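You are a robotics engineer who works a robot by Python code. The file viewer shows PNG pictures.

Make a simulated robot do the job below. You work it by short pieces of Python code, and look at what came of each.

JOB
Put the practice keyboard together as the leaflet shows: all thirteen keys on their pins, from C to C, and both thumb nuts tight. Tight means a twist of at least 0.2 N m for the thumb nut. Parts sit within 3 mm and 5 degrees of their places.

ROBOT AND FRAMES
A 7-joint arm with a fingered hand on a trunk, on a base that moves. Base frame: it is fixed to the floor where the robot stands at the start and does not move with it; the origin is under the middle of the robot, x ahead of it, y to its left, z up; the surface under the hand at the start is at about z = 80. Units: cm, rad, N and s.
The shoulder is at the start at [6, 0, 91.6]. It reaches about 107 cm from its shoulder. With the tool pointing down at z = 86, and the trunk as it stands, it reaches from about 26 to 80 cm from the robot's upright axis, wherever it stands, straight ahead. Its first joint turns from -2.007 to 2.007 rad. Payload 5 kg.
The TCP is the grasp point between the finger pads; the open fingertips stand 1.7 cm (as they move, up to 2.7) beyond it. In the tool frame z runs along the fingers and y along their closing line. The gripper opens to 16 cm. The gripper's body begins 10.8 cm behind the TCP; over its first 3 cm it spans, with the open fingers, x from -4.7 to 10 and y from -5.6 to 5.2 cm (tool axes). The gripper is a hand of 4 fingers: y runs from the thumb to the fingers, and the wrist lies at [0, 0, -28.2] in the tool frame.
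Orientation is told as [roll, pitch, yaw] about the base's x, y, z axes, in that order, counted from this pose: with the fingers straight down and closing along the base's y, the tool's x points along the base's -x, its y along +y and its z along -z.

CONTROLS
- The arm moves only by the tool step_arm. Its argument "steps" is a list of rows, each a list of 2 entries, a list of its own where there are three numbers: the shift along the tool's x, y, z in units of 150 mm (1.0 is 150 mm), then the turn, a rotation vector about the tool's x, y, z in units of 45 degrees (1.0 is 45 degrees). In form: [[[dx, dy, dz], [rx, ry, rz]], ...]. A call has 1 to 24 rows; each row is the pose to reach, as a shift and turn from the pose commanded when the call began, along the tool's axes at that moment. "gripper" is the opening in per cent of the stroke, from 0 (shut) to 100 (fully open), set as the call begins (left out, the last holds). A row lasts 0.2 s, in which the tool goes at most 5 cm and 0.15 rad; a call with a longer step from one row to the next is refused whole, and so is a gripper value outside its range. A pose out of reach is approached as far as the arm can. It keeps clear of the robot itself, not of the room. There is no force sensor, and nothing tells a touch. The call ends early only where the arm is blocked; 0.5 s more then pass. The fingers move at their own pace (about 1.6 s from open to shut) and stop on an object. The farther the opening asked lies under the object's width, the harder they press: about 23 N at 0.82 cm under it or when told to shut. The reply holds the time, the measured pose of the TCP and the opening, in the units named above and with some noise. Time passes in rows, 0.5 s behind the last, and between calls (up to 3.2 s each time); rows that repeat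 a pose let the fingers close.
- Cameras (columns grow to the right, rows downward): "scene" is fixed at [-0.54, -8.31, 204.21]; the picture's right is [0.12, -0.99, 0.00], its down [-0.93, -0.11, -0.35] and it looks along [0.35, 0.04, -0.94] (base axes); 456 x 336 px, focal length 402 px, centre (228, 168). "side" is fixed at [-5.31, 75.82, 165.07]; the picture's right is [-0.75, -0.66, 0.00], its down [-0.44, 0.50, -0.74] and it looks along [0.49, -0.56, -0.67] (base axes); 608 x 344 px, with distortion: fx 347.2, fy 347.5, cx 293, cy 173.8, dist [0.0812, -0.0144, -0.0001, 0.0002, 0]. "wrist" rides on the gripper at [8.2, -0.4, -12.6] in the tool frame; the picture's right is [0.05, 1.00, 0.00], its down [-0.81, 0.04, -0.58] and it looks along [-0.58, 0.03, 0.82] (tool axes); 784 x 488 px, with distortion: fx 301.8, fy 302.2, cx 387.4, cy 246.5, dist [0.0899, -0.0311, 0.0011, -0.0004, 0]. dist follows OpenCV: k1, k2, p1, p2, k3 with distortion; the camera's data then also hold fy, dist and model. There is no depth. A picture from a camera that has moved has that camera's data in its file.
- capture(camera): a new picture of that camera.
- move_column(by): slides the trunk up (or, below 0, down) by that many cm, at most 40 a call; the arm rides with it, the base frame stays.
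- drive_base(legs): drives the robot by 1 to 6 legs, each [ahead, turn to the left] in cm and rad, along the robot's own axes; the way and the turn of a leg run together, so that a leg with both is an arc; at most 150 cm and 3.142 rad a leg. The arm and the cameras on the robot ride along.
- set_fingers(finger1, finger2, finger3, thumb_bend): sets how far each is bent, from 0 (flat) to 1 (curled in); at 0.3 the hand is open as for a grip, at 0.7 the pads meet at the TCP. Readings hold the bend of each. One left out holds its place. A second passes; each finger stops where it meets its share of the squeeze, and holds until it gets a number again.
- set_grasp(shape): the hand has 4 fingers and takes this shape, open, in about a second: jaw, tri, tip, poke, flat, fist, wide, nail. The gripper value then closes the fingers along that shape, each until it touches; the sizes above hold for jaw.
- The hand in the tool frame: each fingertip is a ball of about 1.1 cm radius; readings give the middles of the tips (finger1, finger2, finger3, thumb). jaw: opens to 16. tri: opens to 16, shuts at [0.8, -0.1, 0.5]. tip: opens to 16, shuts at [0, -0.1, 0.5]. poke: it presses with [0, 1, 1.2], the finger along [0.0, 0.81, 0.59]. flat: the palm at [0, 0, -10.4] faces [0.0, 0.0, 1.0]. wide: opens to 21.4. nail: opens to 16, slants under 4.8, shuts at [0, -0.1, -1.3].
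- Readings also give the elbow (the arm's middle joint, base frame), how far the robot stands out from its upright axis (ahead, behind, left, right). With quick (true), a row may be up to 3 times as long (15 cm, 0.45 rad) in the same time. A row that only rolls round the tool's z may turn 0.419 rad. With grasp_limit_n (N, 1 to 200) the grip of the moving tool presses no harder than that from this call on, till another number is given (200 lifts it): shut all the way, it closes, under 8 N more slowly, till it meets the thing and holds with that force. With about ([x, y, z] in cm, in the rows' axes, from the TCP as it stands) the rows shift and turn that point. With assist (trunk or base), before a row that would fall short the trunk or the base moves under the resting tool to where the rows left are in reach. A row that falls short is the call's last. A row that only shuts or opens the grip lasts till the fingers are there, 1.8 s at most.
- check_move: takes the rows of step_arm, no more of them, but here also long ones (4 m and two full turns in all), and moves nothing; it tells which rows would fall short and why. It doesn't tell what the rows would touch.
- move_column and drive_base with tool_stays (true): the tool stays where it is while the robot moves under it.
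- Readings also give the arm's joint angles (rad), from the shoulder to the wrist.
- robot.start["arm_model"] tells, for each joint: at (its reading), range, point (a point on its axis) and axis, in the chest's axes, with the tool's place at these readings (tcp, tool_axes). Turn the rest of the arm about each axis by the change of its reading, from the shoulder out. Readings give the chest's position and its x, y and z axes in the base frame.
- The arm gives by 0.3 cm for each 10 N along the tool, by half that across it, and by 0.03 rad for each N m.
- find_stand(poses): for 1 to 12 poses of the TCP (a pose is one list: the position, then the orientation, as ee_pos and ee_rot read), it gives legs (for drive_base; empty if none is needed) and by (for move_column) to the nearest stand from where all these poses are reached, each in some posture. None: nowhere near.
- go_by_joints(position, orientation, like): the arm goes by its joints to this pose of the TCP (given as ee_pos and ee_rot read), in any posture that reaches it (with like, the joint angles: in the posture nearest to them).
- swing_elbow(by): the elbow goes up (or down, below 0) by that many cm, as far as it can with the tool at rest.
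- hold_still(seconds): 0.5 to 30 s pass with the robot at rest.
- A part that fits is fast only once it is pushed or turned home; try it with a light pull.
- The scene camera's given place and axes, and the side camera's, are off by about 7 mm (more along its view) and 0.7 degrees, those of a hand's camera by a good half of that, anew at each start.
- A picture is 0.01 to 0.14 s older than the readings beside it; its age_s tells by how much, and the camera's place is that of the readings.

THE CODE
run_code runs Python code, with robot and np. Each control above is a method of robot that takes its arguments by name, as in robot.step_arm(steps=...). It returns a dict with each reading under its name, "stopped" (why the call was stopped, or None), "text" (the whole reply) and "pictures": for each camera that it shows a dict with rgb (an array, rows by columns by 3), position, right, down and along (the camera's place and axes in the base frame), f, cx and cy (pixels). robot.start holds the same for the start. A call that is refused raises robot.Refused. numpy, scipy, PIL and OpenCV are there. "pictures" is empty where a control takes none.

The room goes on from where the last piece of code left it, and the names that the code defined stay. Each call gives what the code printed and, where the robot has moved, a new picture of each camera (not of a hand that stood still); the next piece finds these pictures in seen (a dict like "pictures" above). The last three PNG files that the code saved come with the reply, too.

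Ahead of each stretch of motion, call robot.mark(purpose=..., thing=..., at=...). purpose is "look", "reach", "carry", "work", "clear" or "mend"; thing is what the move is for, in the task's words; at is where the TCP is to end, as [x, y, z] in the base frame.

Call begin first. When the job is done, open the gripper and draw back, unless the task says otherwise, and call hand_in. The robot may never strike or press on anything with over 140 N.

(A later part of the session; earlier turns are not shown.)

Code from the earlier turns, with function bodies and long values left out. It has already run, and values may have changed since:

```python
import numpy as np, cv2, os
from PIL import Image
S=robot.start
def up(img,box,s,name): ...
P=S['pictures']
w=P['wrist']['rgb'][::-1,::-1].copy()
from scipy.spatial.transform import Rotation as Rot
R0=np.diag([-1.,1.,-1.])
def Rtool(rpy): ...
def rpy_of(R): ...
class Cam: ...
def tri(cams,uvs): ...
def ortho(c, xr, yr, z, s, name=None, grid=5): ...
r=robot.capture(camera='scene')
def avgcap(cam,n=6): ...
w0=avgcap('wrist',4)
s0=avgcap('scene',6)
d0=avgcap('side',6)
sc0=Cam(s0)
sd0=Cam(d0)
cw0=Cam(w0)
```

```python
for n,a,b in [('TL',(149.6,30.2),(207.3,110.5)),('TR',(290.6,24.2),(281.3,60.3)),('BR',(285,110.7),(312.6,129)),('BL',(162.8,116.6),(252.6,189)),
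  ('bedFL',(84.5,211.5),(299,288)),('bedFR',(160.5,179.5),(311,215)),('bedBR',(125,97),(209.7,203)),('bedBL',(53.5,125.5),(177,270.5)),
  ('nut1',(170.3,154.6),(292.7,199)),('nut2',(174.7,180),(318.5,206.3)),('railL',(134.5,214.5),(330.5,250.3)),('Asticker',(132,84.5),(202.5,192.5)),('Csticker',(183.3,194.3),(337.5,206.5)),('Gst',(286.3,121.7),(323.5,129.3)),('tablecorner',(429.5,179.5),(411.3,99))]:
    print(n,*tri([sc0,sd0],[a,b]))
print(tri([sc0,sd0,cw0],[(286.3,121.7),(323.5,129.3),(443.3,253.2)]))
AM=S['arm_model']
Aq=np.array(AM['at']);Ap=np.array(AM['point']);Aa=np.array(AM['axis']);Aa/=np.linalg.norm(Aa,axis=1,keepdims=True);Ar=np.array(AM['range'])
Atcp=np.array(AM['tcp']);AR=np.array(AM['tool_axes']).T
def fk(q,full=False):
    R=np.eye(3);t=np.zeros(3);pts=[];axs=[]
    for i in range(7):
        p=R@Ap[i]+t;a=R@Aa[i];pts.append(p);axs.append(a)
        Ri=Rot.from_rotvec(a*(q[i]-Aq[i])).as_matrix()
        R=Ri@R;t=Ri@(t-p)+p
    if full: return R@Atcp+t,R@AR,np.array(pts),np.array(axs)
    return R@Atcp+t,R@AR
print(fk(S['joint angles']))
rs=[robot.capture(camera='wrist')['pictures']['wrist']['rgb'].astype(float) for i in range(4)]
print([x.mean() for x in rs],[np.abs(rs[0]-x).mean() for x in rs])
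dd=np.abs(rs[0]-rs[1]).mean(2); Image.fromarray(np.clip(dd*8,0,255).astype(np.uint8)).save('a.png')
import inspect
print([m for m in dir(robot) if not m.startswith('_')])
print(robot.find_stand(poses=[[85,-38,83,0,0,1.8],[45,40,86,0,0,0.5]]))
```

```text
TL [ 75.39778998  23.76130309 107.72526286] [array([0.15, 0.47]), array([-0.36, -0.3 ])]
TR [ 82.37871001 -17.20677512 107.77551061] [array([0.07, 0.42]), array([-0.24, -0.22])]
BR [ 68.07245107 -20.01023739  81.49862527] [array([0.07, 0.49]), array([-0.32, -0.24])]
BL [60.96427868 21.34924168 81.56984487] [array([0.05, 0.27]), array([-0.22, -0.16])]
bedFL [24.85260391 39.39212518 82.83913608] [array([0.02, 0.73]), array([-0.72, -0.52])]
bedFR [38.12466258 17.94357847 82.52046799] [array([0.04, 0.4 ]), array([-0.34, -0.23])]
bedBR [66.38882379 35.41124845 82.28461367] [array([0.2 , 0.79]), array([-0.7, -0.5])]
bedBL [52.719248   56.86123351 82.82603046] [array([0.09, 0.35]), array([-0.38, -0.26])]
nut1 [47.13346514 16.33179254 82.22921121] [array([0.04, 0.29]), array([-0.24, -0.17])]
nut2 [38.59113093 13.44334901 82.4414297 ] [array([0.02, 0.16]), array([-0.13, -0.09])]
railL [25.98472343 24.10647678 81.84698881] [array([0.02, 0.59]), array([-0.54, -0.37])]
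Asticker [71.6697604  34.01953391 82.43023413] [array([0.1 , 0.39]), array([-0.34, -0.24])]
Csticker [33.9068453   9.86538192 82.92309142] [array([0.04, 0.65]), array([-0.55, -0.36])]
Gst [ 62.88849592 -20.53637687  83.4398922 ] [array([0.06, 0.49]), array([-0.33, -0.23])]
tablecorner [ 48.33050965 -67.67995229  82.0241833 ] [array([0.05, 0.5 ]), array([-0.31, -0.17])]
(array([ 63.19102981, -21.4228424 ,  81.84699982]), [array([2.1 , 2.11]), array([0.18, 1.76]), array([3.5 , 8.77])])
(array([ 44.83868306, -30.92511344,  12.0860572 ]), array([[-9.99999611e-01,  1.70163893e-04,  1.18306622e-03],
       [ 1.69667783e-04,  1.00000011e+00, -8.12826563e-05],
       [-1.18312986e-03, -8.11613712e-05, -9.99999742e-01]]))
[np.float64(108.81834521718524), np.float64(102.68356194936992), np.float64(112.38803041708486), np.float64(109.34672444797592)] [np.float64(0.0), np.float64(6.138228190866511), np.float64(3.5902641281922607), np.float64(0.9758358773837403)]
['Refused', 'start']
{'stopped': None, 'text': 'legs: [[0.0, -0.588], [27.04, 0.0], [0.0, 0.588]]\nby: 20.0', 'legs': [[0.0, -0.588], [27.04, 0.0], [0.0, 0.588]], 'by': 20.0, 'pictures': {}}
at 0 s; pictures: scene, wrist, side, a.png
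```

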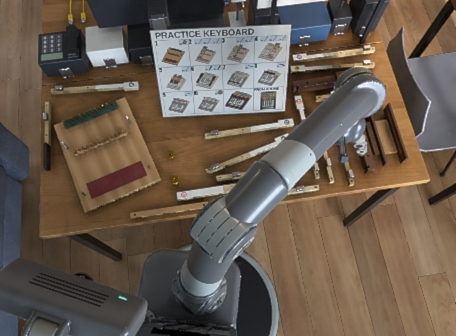

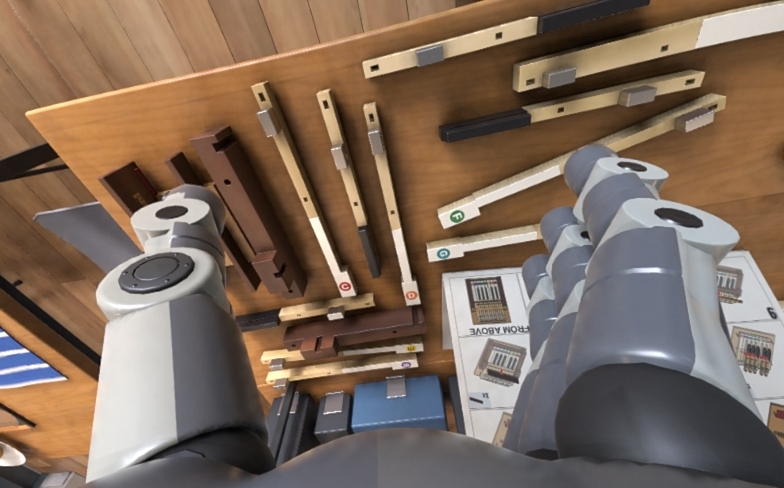

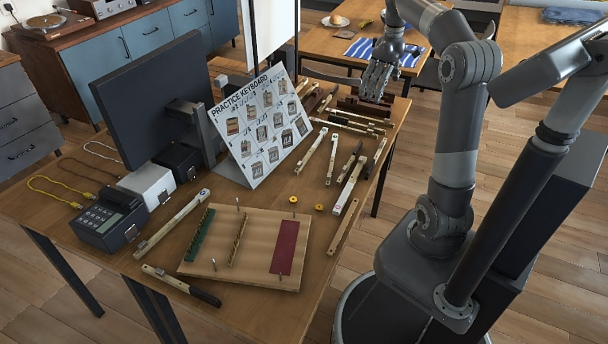

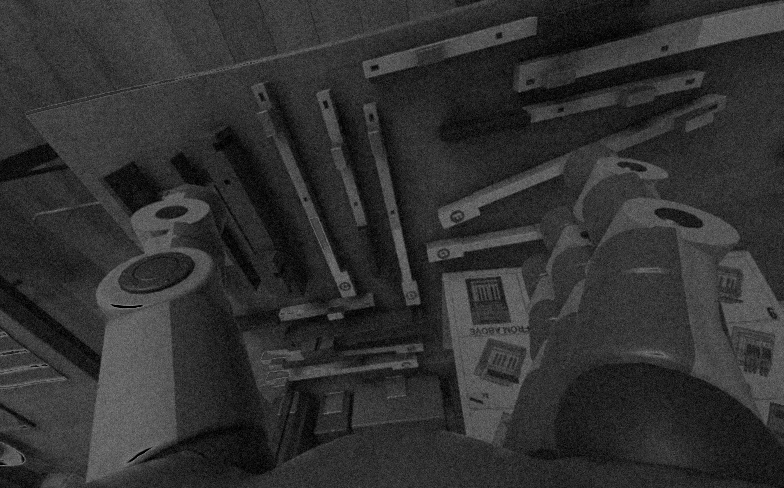

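```python
from scipy.spatial.transform import Slerp
class St: pass
st=St(); st.p=np.array(S['ee_pos'],float); st.R=Rtool([0,0,0]); st.last=S; st.log=[S]
VIEWS={}
w0['r']={k:S[k] for k in S if k not in('pictures','arm_model')}; VIEWS['w0']=w0
def rz(a): return Rot.from_euler('z',a).as_matrix()
def pose(p,yaw,pitch=0.,roll=0.): return (np.array(p,float),Rtool(np.radians([roll,pitch,yaw])))
def meas(r=None):
    r=r or st.last
    return np.array(r['ee_pos'],float),Rtool(r['ee_rot'])
def dense(wps,blend=4.,start=None):
    # polyline through waypoints, corners rounded; a waypoint may carry its own speed cap (cm/row) for the leg that ends there
    p0,Rr=start or (st.p,st.R)
    Ps=[p0];Qs=[Rr];V=[]
    for w in wps:
        cap=w[2] if len(w)>2 else 4.6
        d=np.linalg.norm(w[0]-Ps[-1]); rv=Rot.from_matrix(w[1]@Qs[-1].T).as_rotvec()
        n=max(2,int(max(d/0.1,np.linalg.norm(rv)/0.003)))
        pa,Ra=Ps[-1],Qs[-1]; t=np.arange(1,n+1)/n
        Ps+=list(pa+(w[0]-pa)*t[:,None]); Qs+=list(Rot.from_rotvec(rv*t[:,None]).as_matrix()@Ra); V+=[cap]*n
    Ps=np.array(Ps);q=Rot.from_matrix(np.array(Qs)).as_quat();V=np.array([V[0]]+V)
    for i in range(1,len(q)):
        if q[i]@q[i-1]<0:q[i]*=-1
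    if blend>0 and len(wps)>1:
        N=len(Ps);Z=np.c_[Ps,q];C=np.vstack([np.zeros(7),np.cumsum(Z,0)]);i=np.arange(N)
        h=np.minimum(int(blend/0.1),np.minimum(i,N-1-i)//2)
        Z=(C[i+h+1]-C[i-h])/(2*h+1)[:,None];Ps=Z[:,:3];q=Z[:,3:]
    return Ps,Rot.from_quat(q),V
def plan(wps,blend=4.,start=None,acc=1.6,wmax=0.14):
    Ps,Q,V=dense(wps,blend,start)
    dp=np.linalg.norm(np.diff(Ps,axis=0),axis=1); da=(Q[1:]*Q[:-1].inv()).magnitude()
    ds=np.maximum(np.maximum(dp,da*4.6/wmax),1e-6)
    v=np.minimum(4.6,V[1:]*ds/np.maximum(dp,1e-9))
    v=np.r_[0.5,v];v[-1]=min(v[-1],0.3)
    for i in range(1,len(v)): v[i]=min(v[i],np.sqrt(v[i-1]**2+2*acc*ds[i-1]))
    for i in range(len(v)-2,-1,-1): v[i]=min(v[i],np.sqrt(v[i+1]**2+2*acc*ds[i]))
    T=np.r_[0,np.cumsum(ds/((v[1:]+v[:-1])/2))]
    n=max(1,int(np.ceil(T[-1]))); t=np.arange(1,n+1)/n*T[-1]; t[-1]=T[-1]
    P_=np.stack([np.interp(t,T,Ps[:,k]) for k in range(3)],1); R_=Slerp(T,Q)(t).as_matrix()
    return list(zip(P_,R_))
def torows(poses,start=None):
    p0,Rr=start or (st.p,st.R)
    return [[list(map(float,Rr.T@(p-p0)/15)),list(map(float,Rot.from_matrix(Rr.T@R).as_rotvec()/(np.pi/4)))] for p,R in poses]
def report(r):
    p,R=meas(r)
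    print('t',r['time'],'pos',r['ee_pos'],'rpy',np.round(np.degrees(r['ee_rot']),2),'open',r['opening'],'stop',r['stopped'],'| err',np.round(p-st.p,2),np.round(np.degrees(Rot.from_matrix(R@st.R.T).as_rotvec()),2),'q',r['joint angles'])
def keep(r):
    st.last=r; st.log.append({k:r[k] for k in r if k!='pictures'})
def run(poses,**kw):
    k=int(np.ceil(len(poses)/24)); 
    for c in np.array_split(np.arange(len(poses)),k):
        ch=[poses[i] for i in c]
        r=robot.step_arm(steps=torows(ch),**kw); keep(r)
        st.p,st.R=ch[-1]
        report(r)
        if r['stopped']:
            print(r['text']); st.p,st.R=meas(r); raise RuntimeError('stopped: '+str(r['stopped']))
    return r
def check(poses):
    idx=np.unique(np.linspace(0,len(poses)-1,min(24,len(poses))).round().astype(int))
    r=robot.check_move(steps=torows([poses[i] for i in idx])); print(len(poses),'rows; check:',r['text']); return r
def go(wps,blend=4.,**kw): return run(plan(wps,blend),**kw)
def view(name,n=5):
    p=avgcap('wrist',n); p['r']={k:st.last[k] for k in st.last if k not in('pictures','arm_model')}; VIEWS[name]=p; return p
def flip(name,fn='a.png',s=2):
    im=VIEWS[name]['rgb'][::-1,::-1]; Image.fromarray(cv2.resize(im,None,fx=s,fy=s,interpolation=cv2.INTER_CUBIC)).save(fn)
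e=np.array([-np.sin(np.radians(9.7)),np.cos(np.radians(9.7)),0])
c0=np.array([62.3,0.5,97.5])
L1=pose(c0-9.5*e,9.7,-25); L2=pose(c0+10.5*e,9.7,-25)
print(L1[1])
pl=plan([L1]); r=check(pl); print(r.keys())
```

```text
[[-8.93350730e-01 -1.68489380e-01  4.16576287e-01]
 [-1.52703237e-01  9.85703469e-01  7.12066887e-02]
 [-4.22618262e-01  6.93889390e-18 -9.06307787e-01]]
9 rows; check: every row is in reach
fingertips at the last pose, as now bent (base frame): [[60.0, -0.3, 95.7], [62.7, 0.2, 97.0], [65.4, 0.6, 98.2], [65.7, -17.8, 97.2]]
dict_keys(['stopped', 'text', 'every row is in reach', 'fingertips at the last pose, as now bent (base frame)', 'pictures'])
at 0 s; pictures: scene, wrist, side
```

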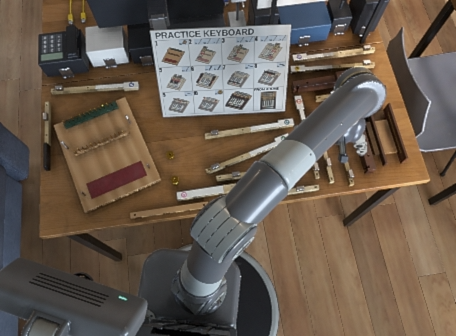

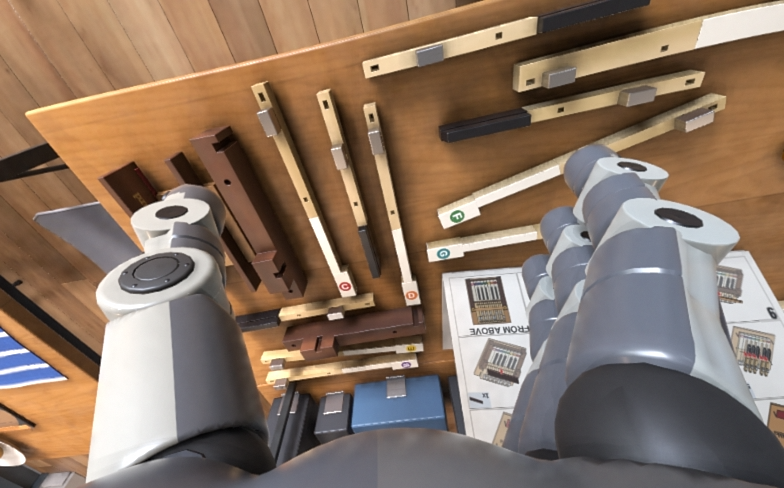

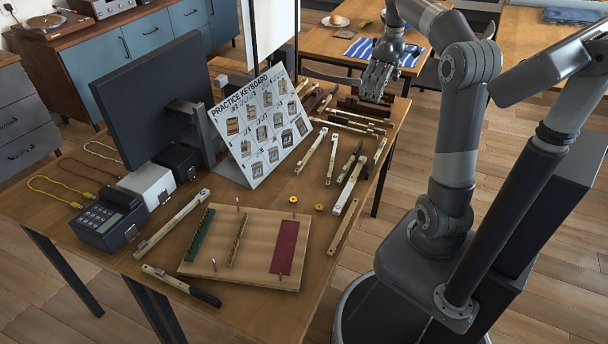

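```python
robot.mark(purpose='look',thing='leaflet',at=list(map(float,L1[0])))
r=run(pl); print(r['text'])
view('L1'); 
im=VIEWS['L1']['rgb'][::-1,::-1].copy()
up(im,(200,40,600,300),4,'a.png'); up(im,(200,230,600,488),4,'b.png')
s1=avgcap('scene',4); d1=avgcap('side',4)
up(s1['rgb'],(230,20,456,210),6,'c.png')
```

```text
t 2.3 pos [63.95, -8.68, 97.64] rpy [  0.11 -25.1    9.63] open 16.02 stop None | err [0.05 0.18 0.14] [ 0.12 -0.08 -0.03] q [0.38, 0.119, 0.166, 1.717, -0.105, 1.063, -2.328]
time: 2.3
ee_pos: [63.95, -8.68, 97.64]
ee_rot: [0.002, -0.438, 0.168]
opening: 16.02
shape: jaw
bend: [0.3, 0.3, 0.3, 0.3]
fingertips: [[3.02, 9.03, 0.63], [-0.02, 8.97, 0.53], [-3.0, 8.99, 0.63], [-0.05, -9.21, 0.43]]
joint angles: [0.38, 0.119, 0.166, 1.717, -0.105, 1.063, -2.328]
elbow: [14.57, -2.68, 129.7]
joints allow a turn about the tool's z of: [5.411, -0.698]
trunk travel left (down, up): [-52.5, 46.5]
robot x, y, heading: [0.2, 0.17, 0.0]
stands out: [67.5, 30.2, 34.5, 34.5]
chest position: [-0.01, 0.01, 91.7]
chest axes: [[1.0, 0.0, -0.0001], [0.0, 1.0, 0.0], [0.0001, 0.0, 1.0]]
at 2 s; pictures: scene, wrist, side, a.png, b.png, c.png
```

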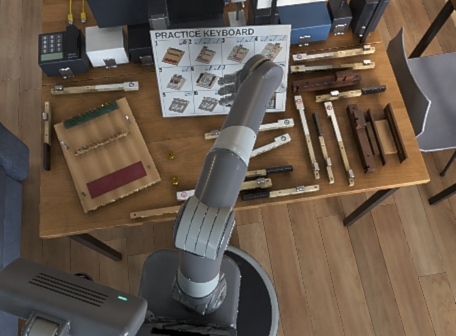

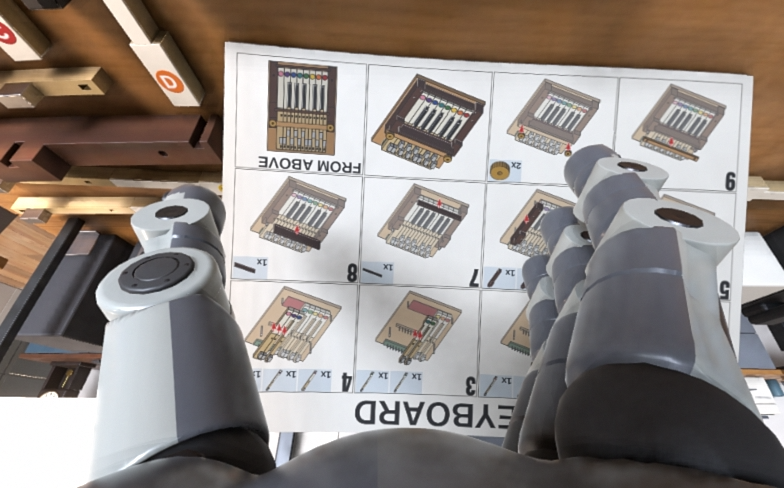

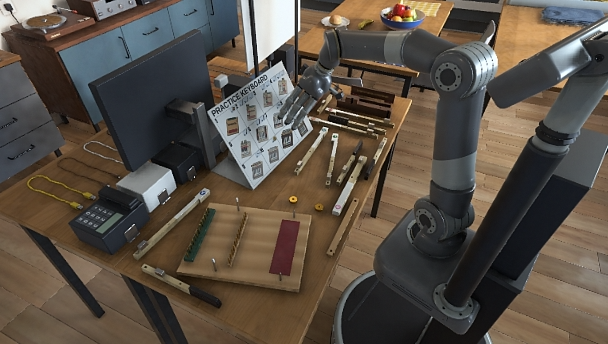

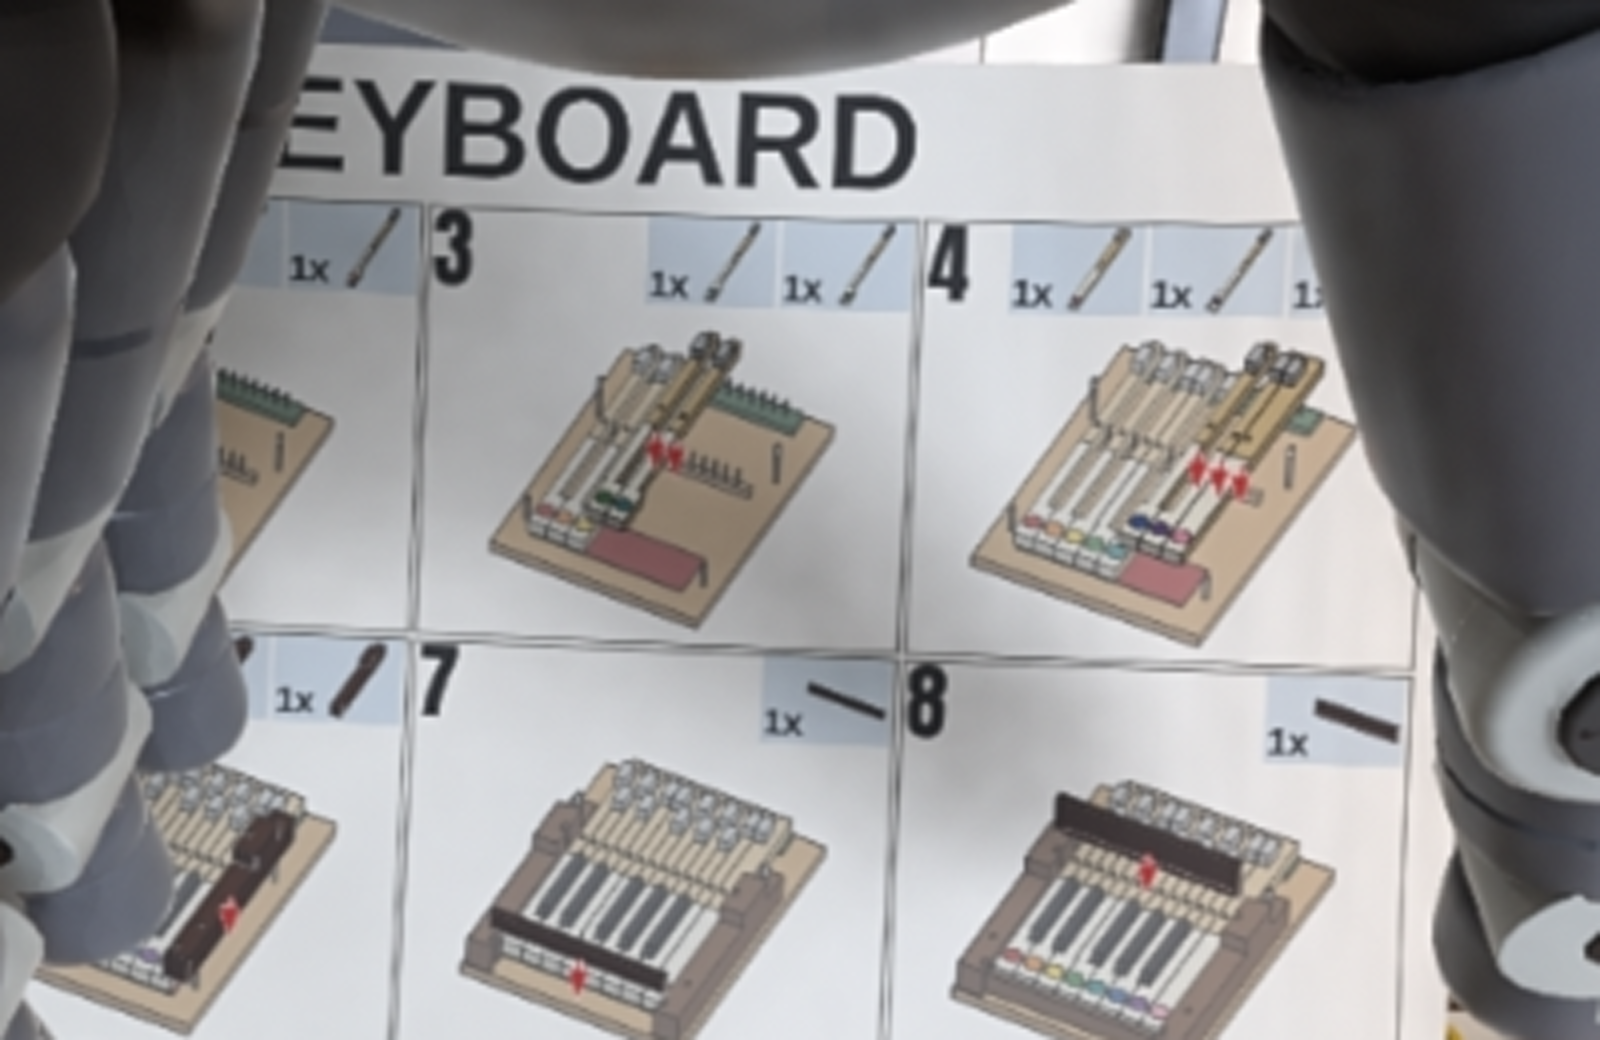

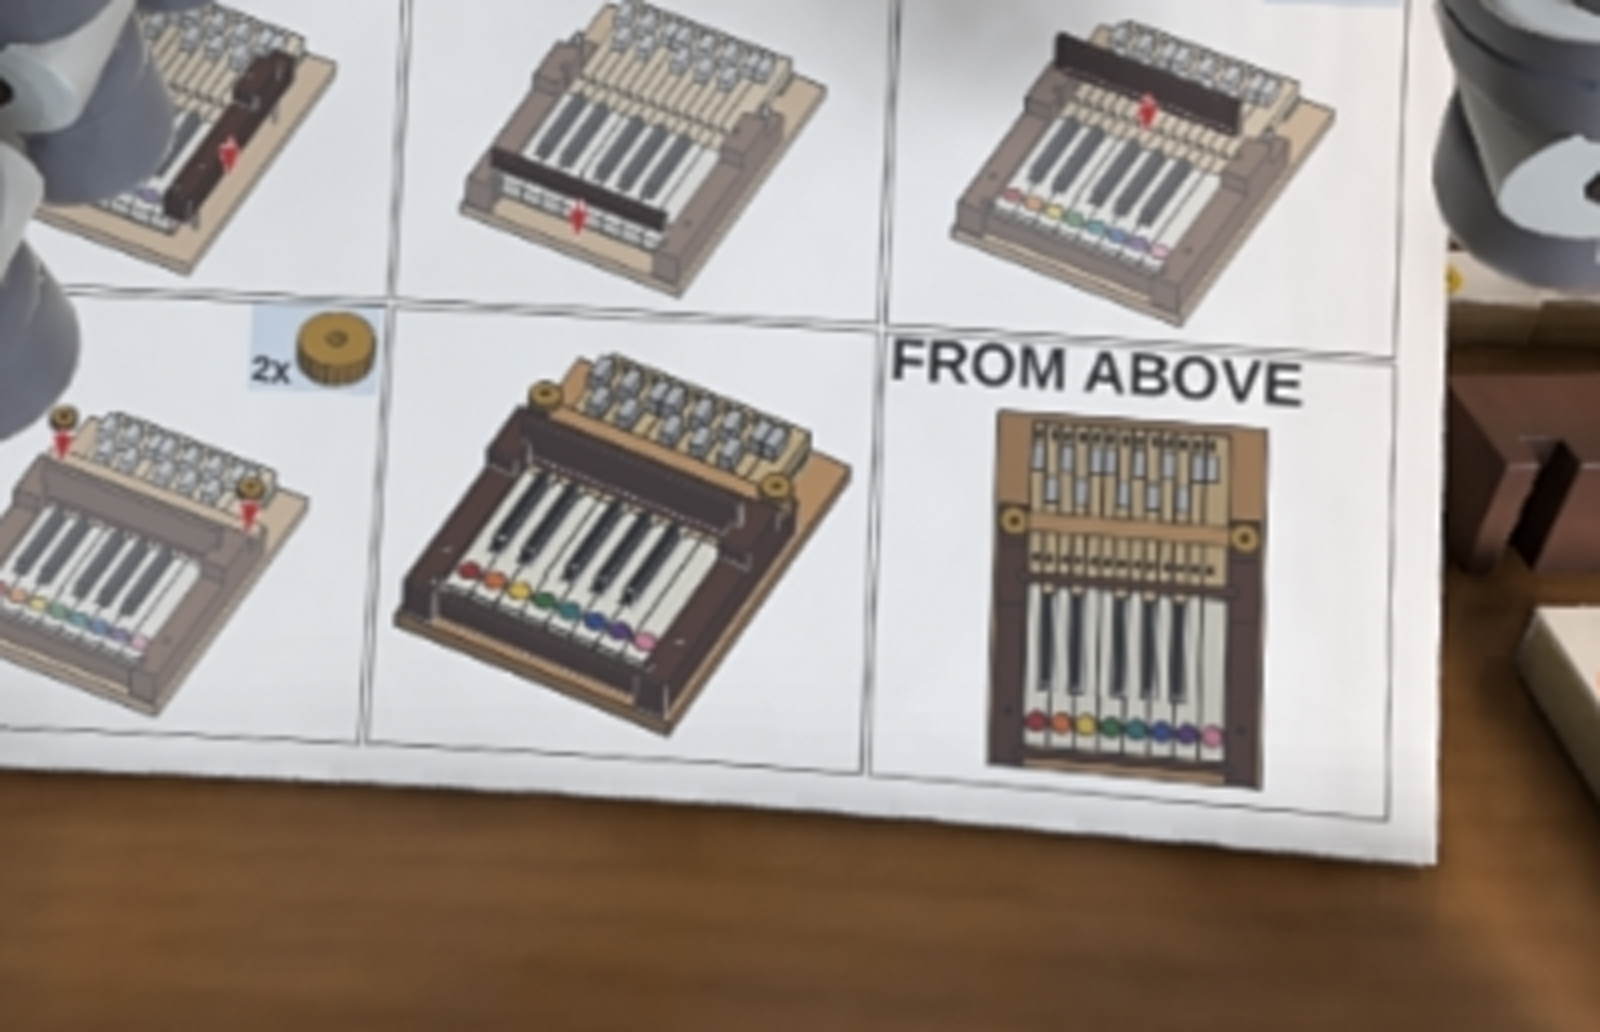

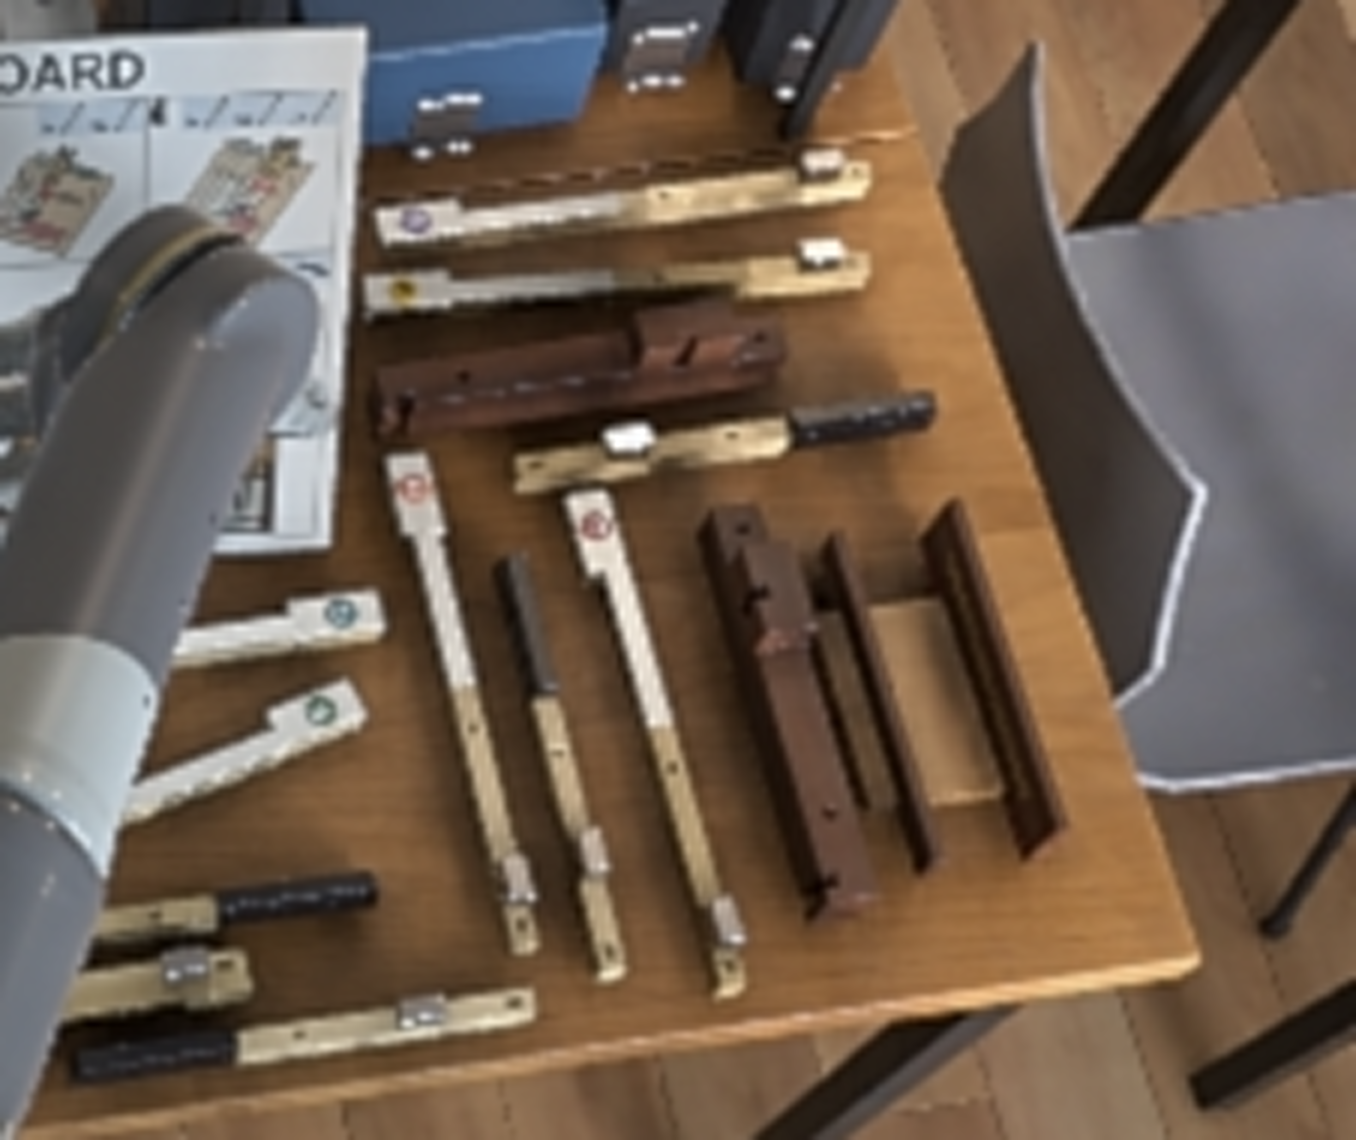

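```python
robot.mark(purpose='look',thing='leaflet',at=list(map(float,L2[0])))
r=go([L2])
view('L2'); 
im=VIEWS['L2']['rgb'][::-1,::-1].copy()
up(im,(220,40,600,300),4,'a.png'); up(im,(220,230,700,488),3.3,'b.png')
```

```text
t 4.2 pos [60.54, 10.89, 97.6] rpy [  0.11 -25.1    9.57] open 16.02 stop None | err [0.01 0.04 0.1 ] [ 0.12 -0.08 -0.08] q [0.124, 0.024, 0.337, 1.827, -0.298, 0.997, -1.78]
at 4 s; pictures: scene, wrist, side, a.png, b.png
```

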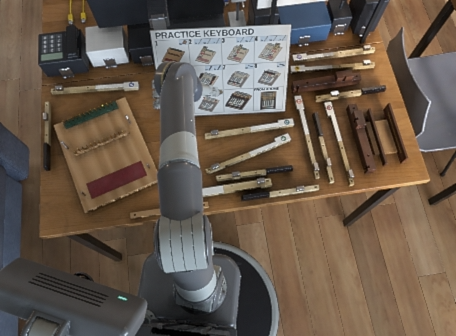

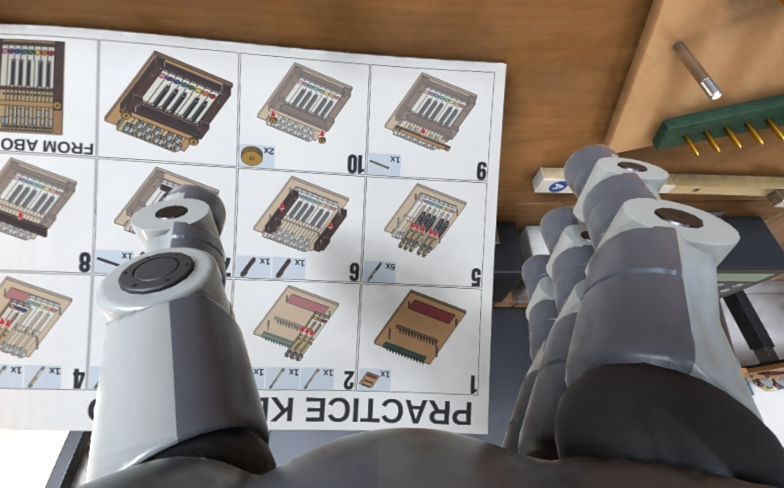

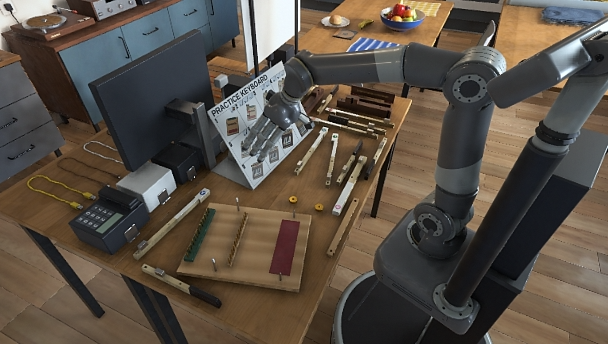

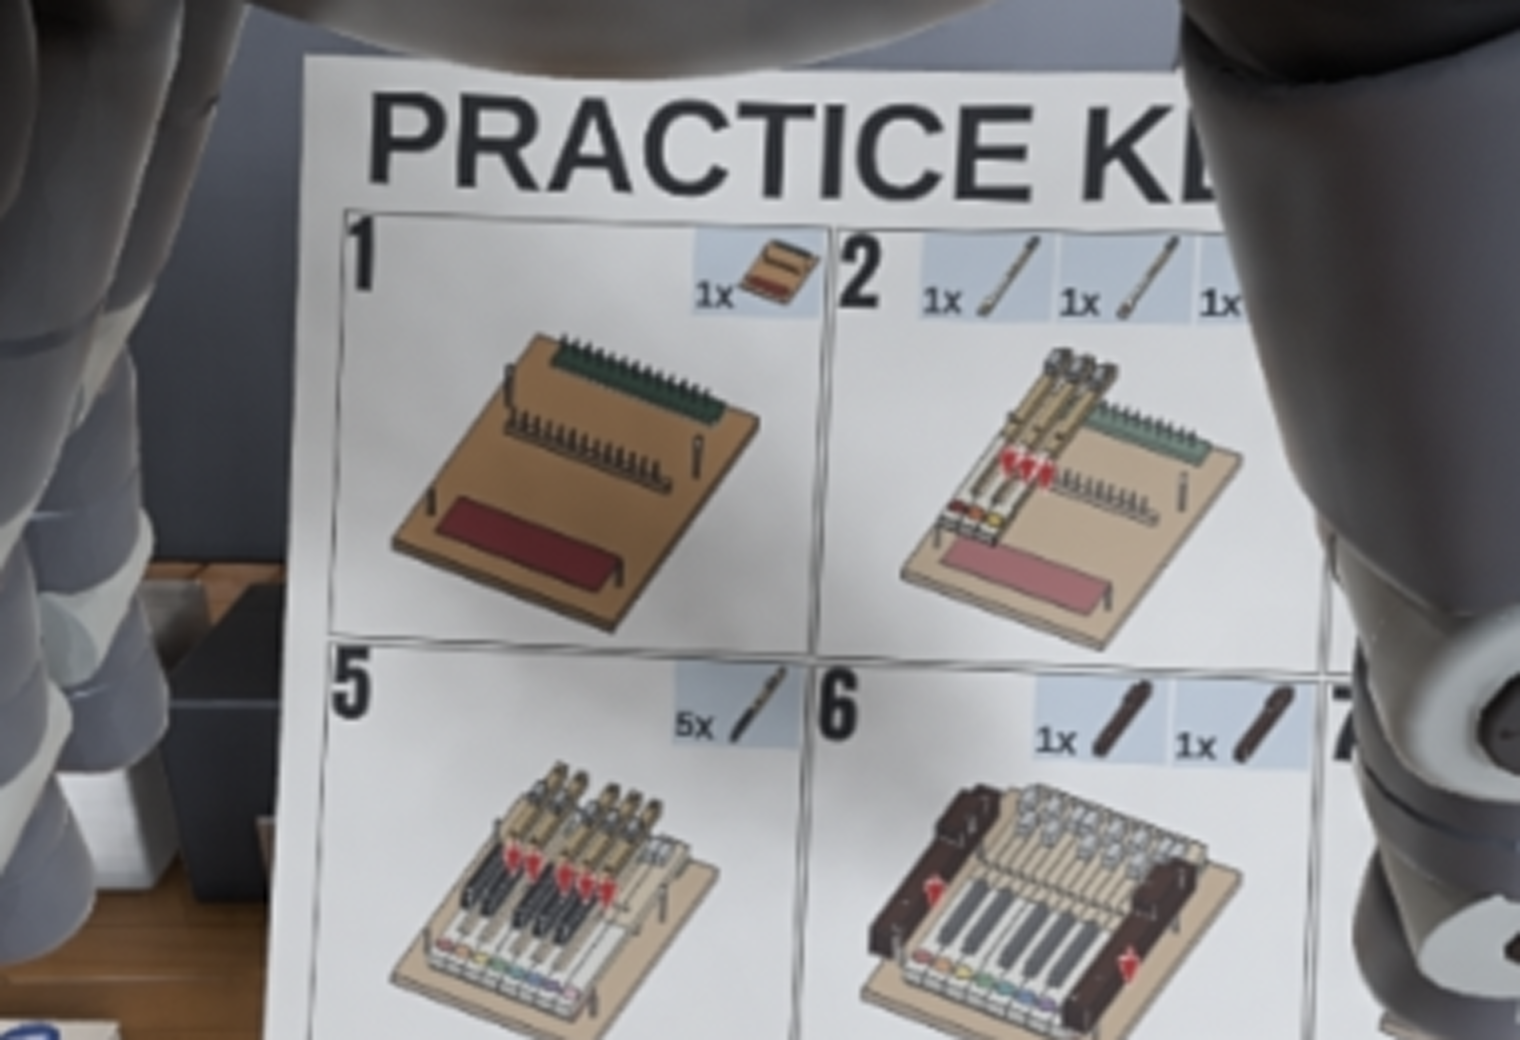

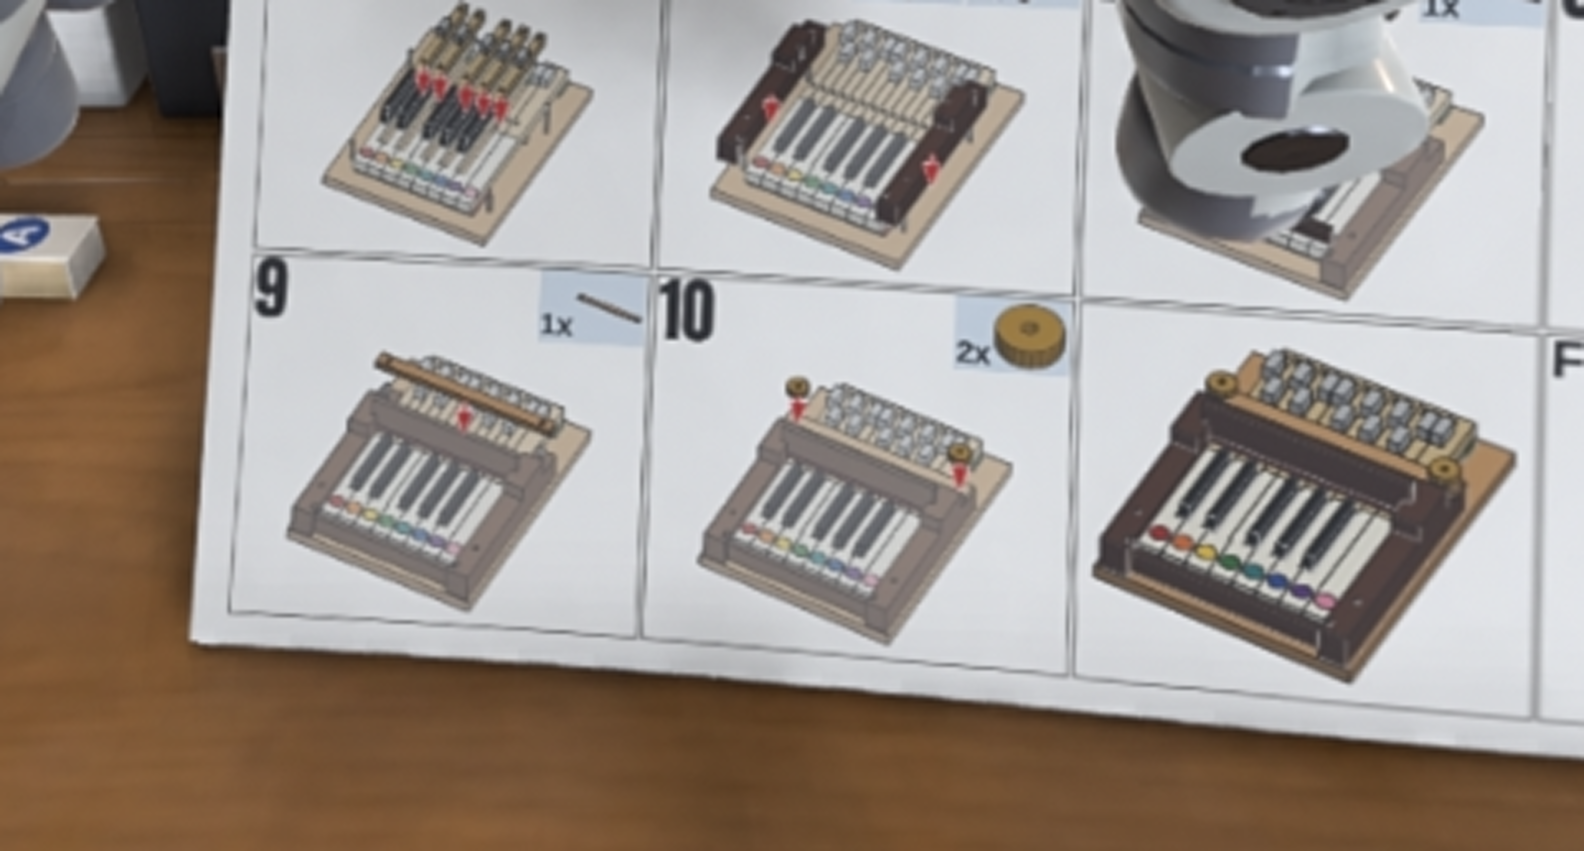

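```python
K1=pose([48,39,93.5],32)
pl=plan([pose([52,24,98],20,-10),K1],blend=8); check(pl)
robot.mark(purpose='look',thing='pins of the keybed',at=list(map(float,K1[0])))
r=run(pl)
view('K1'); flip('K1','a.png',2)
im=VIEWS['K1']['rgb'][::-1,::-1].copy()
up(im,(250,130,560,340),5,'b.png')
```

```text
10 rows; check: every row is in reach
fingertips at the last pose, as now bent (base frame): [[40.7, 45.2, 93.0], [43.3, 46.7, 93.0], [45.8, 48.3, 93.0], [52.9, 31.3, 93.2]]
t 6.6 pos [48.04, 39.19, 93.61] rpy [-0.06  0.29 31.86] open 16.02 stop None | err [0.04 0.19 0.11] [-0.2   0.21 -0.14] q [-0.349, 0.435, 0.565, 1.389, -0.733, 1.66, -1.712]
at 7 s; pictures: scene, wrist, side, a.png, b.png
```

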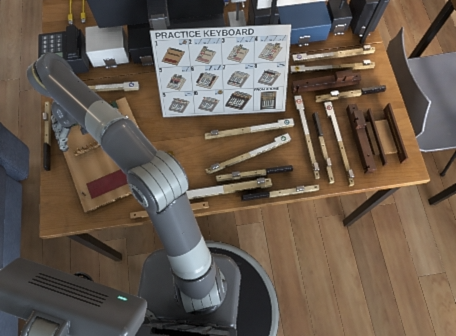

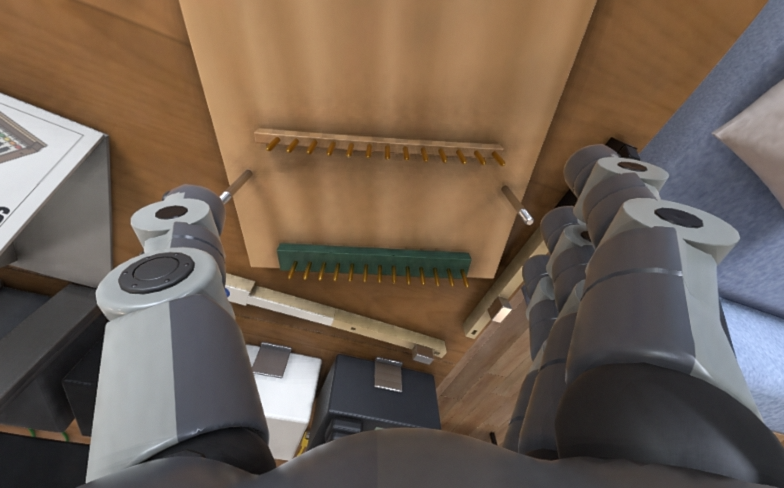

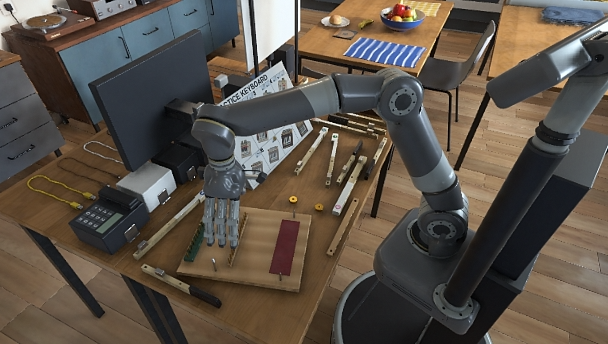

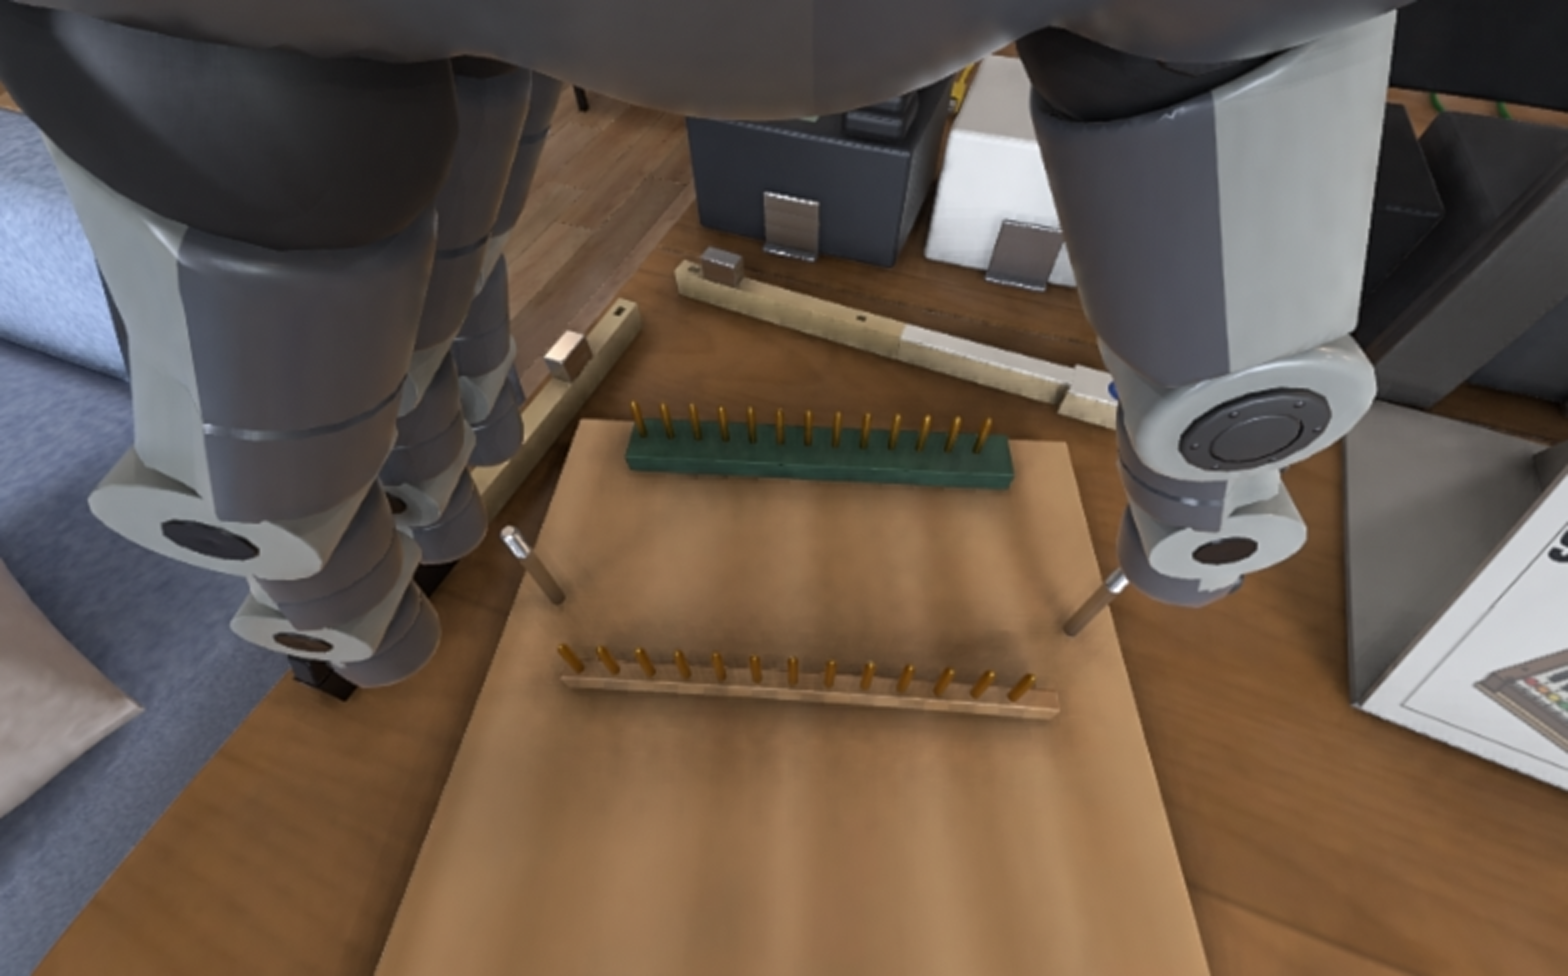

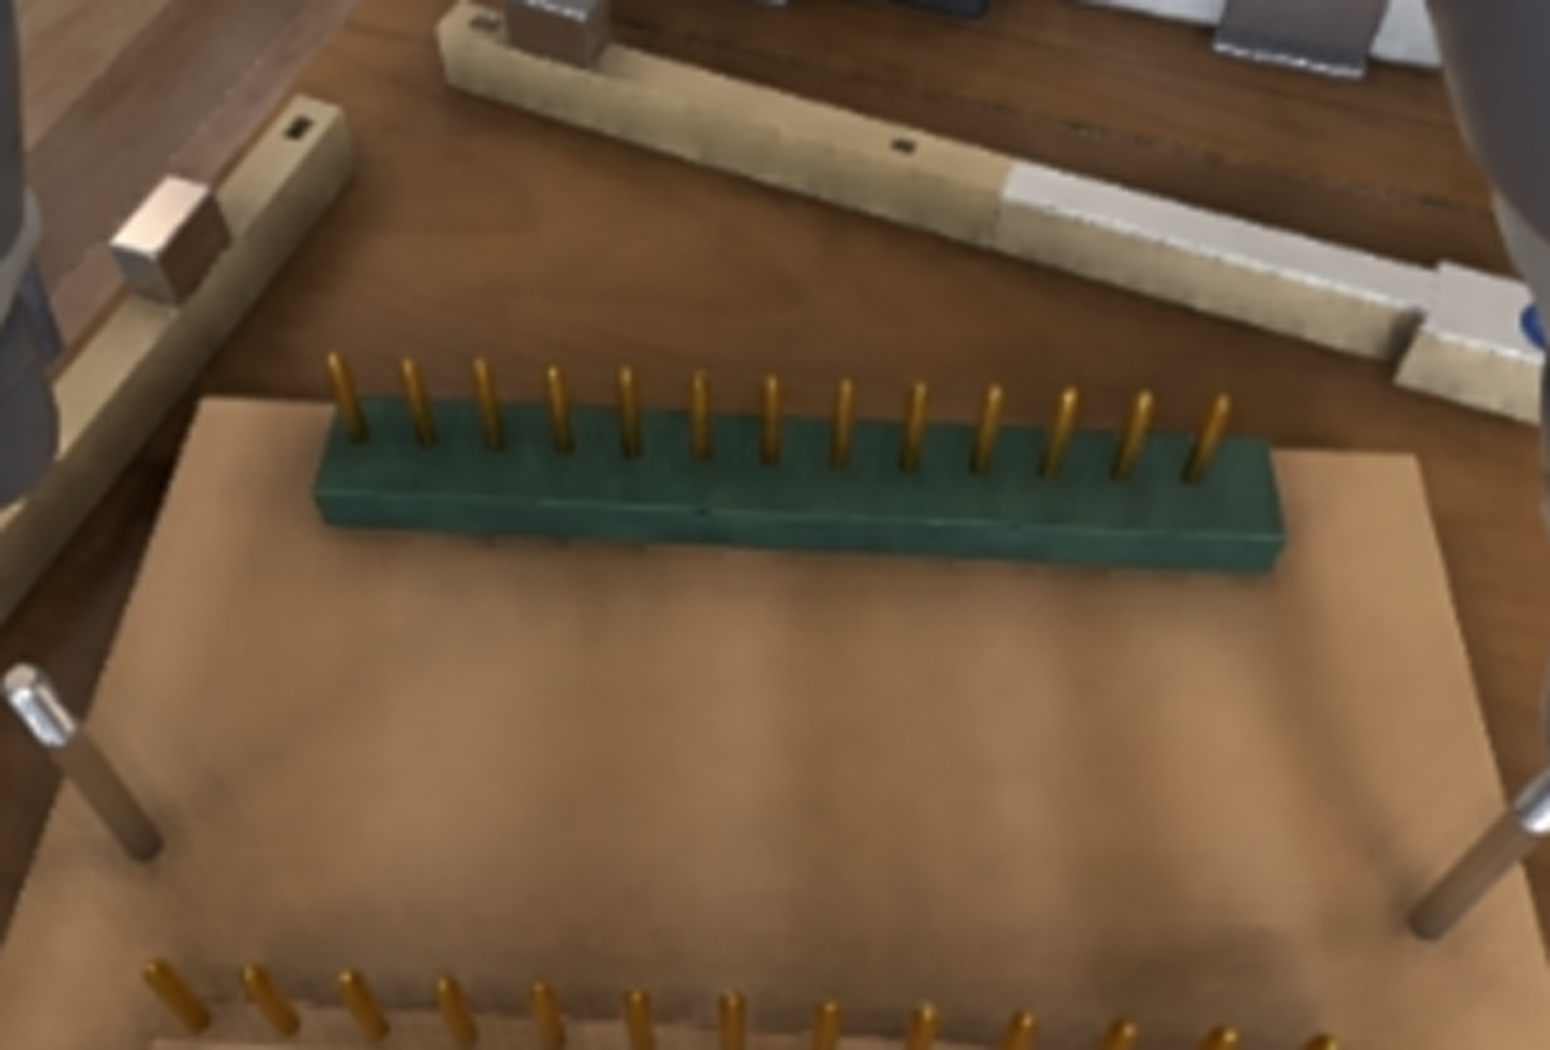

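```python
K2=pose([50.5,42,93.5],-58)
pl=plan([K2]); check(pl)
robot.mark(purpose='look',thing='pins of the keybed',at=list(map(float,K2[0])))
r=run(pl)
view('K2'); flip('K2','a.png',2)
```

```text
14 rows; check: every row is in reach
fingertips at the last pose, as now bent (base frame): [[56.6, 49.4, 93.0], [58.2, 46.9, 93.0], [59.8, 44.3, 93.0], [42.7, 37.2, 93.2]]
t 9.7 pos [50.51, 42.09, 93.57] rpy [  0.    -0.17 -58.38] open 16.02 stop None | err [0.01 0.09 0.07] [-0.15 -0.09 -0.38] q [-0.569, 0.508, 0.293, 1.229, -0.667, 1.71, -0.227]
at 10 s; pictures: scene, wrist, side, a.png
```

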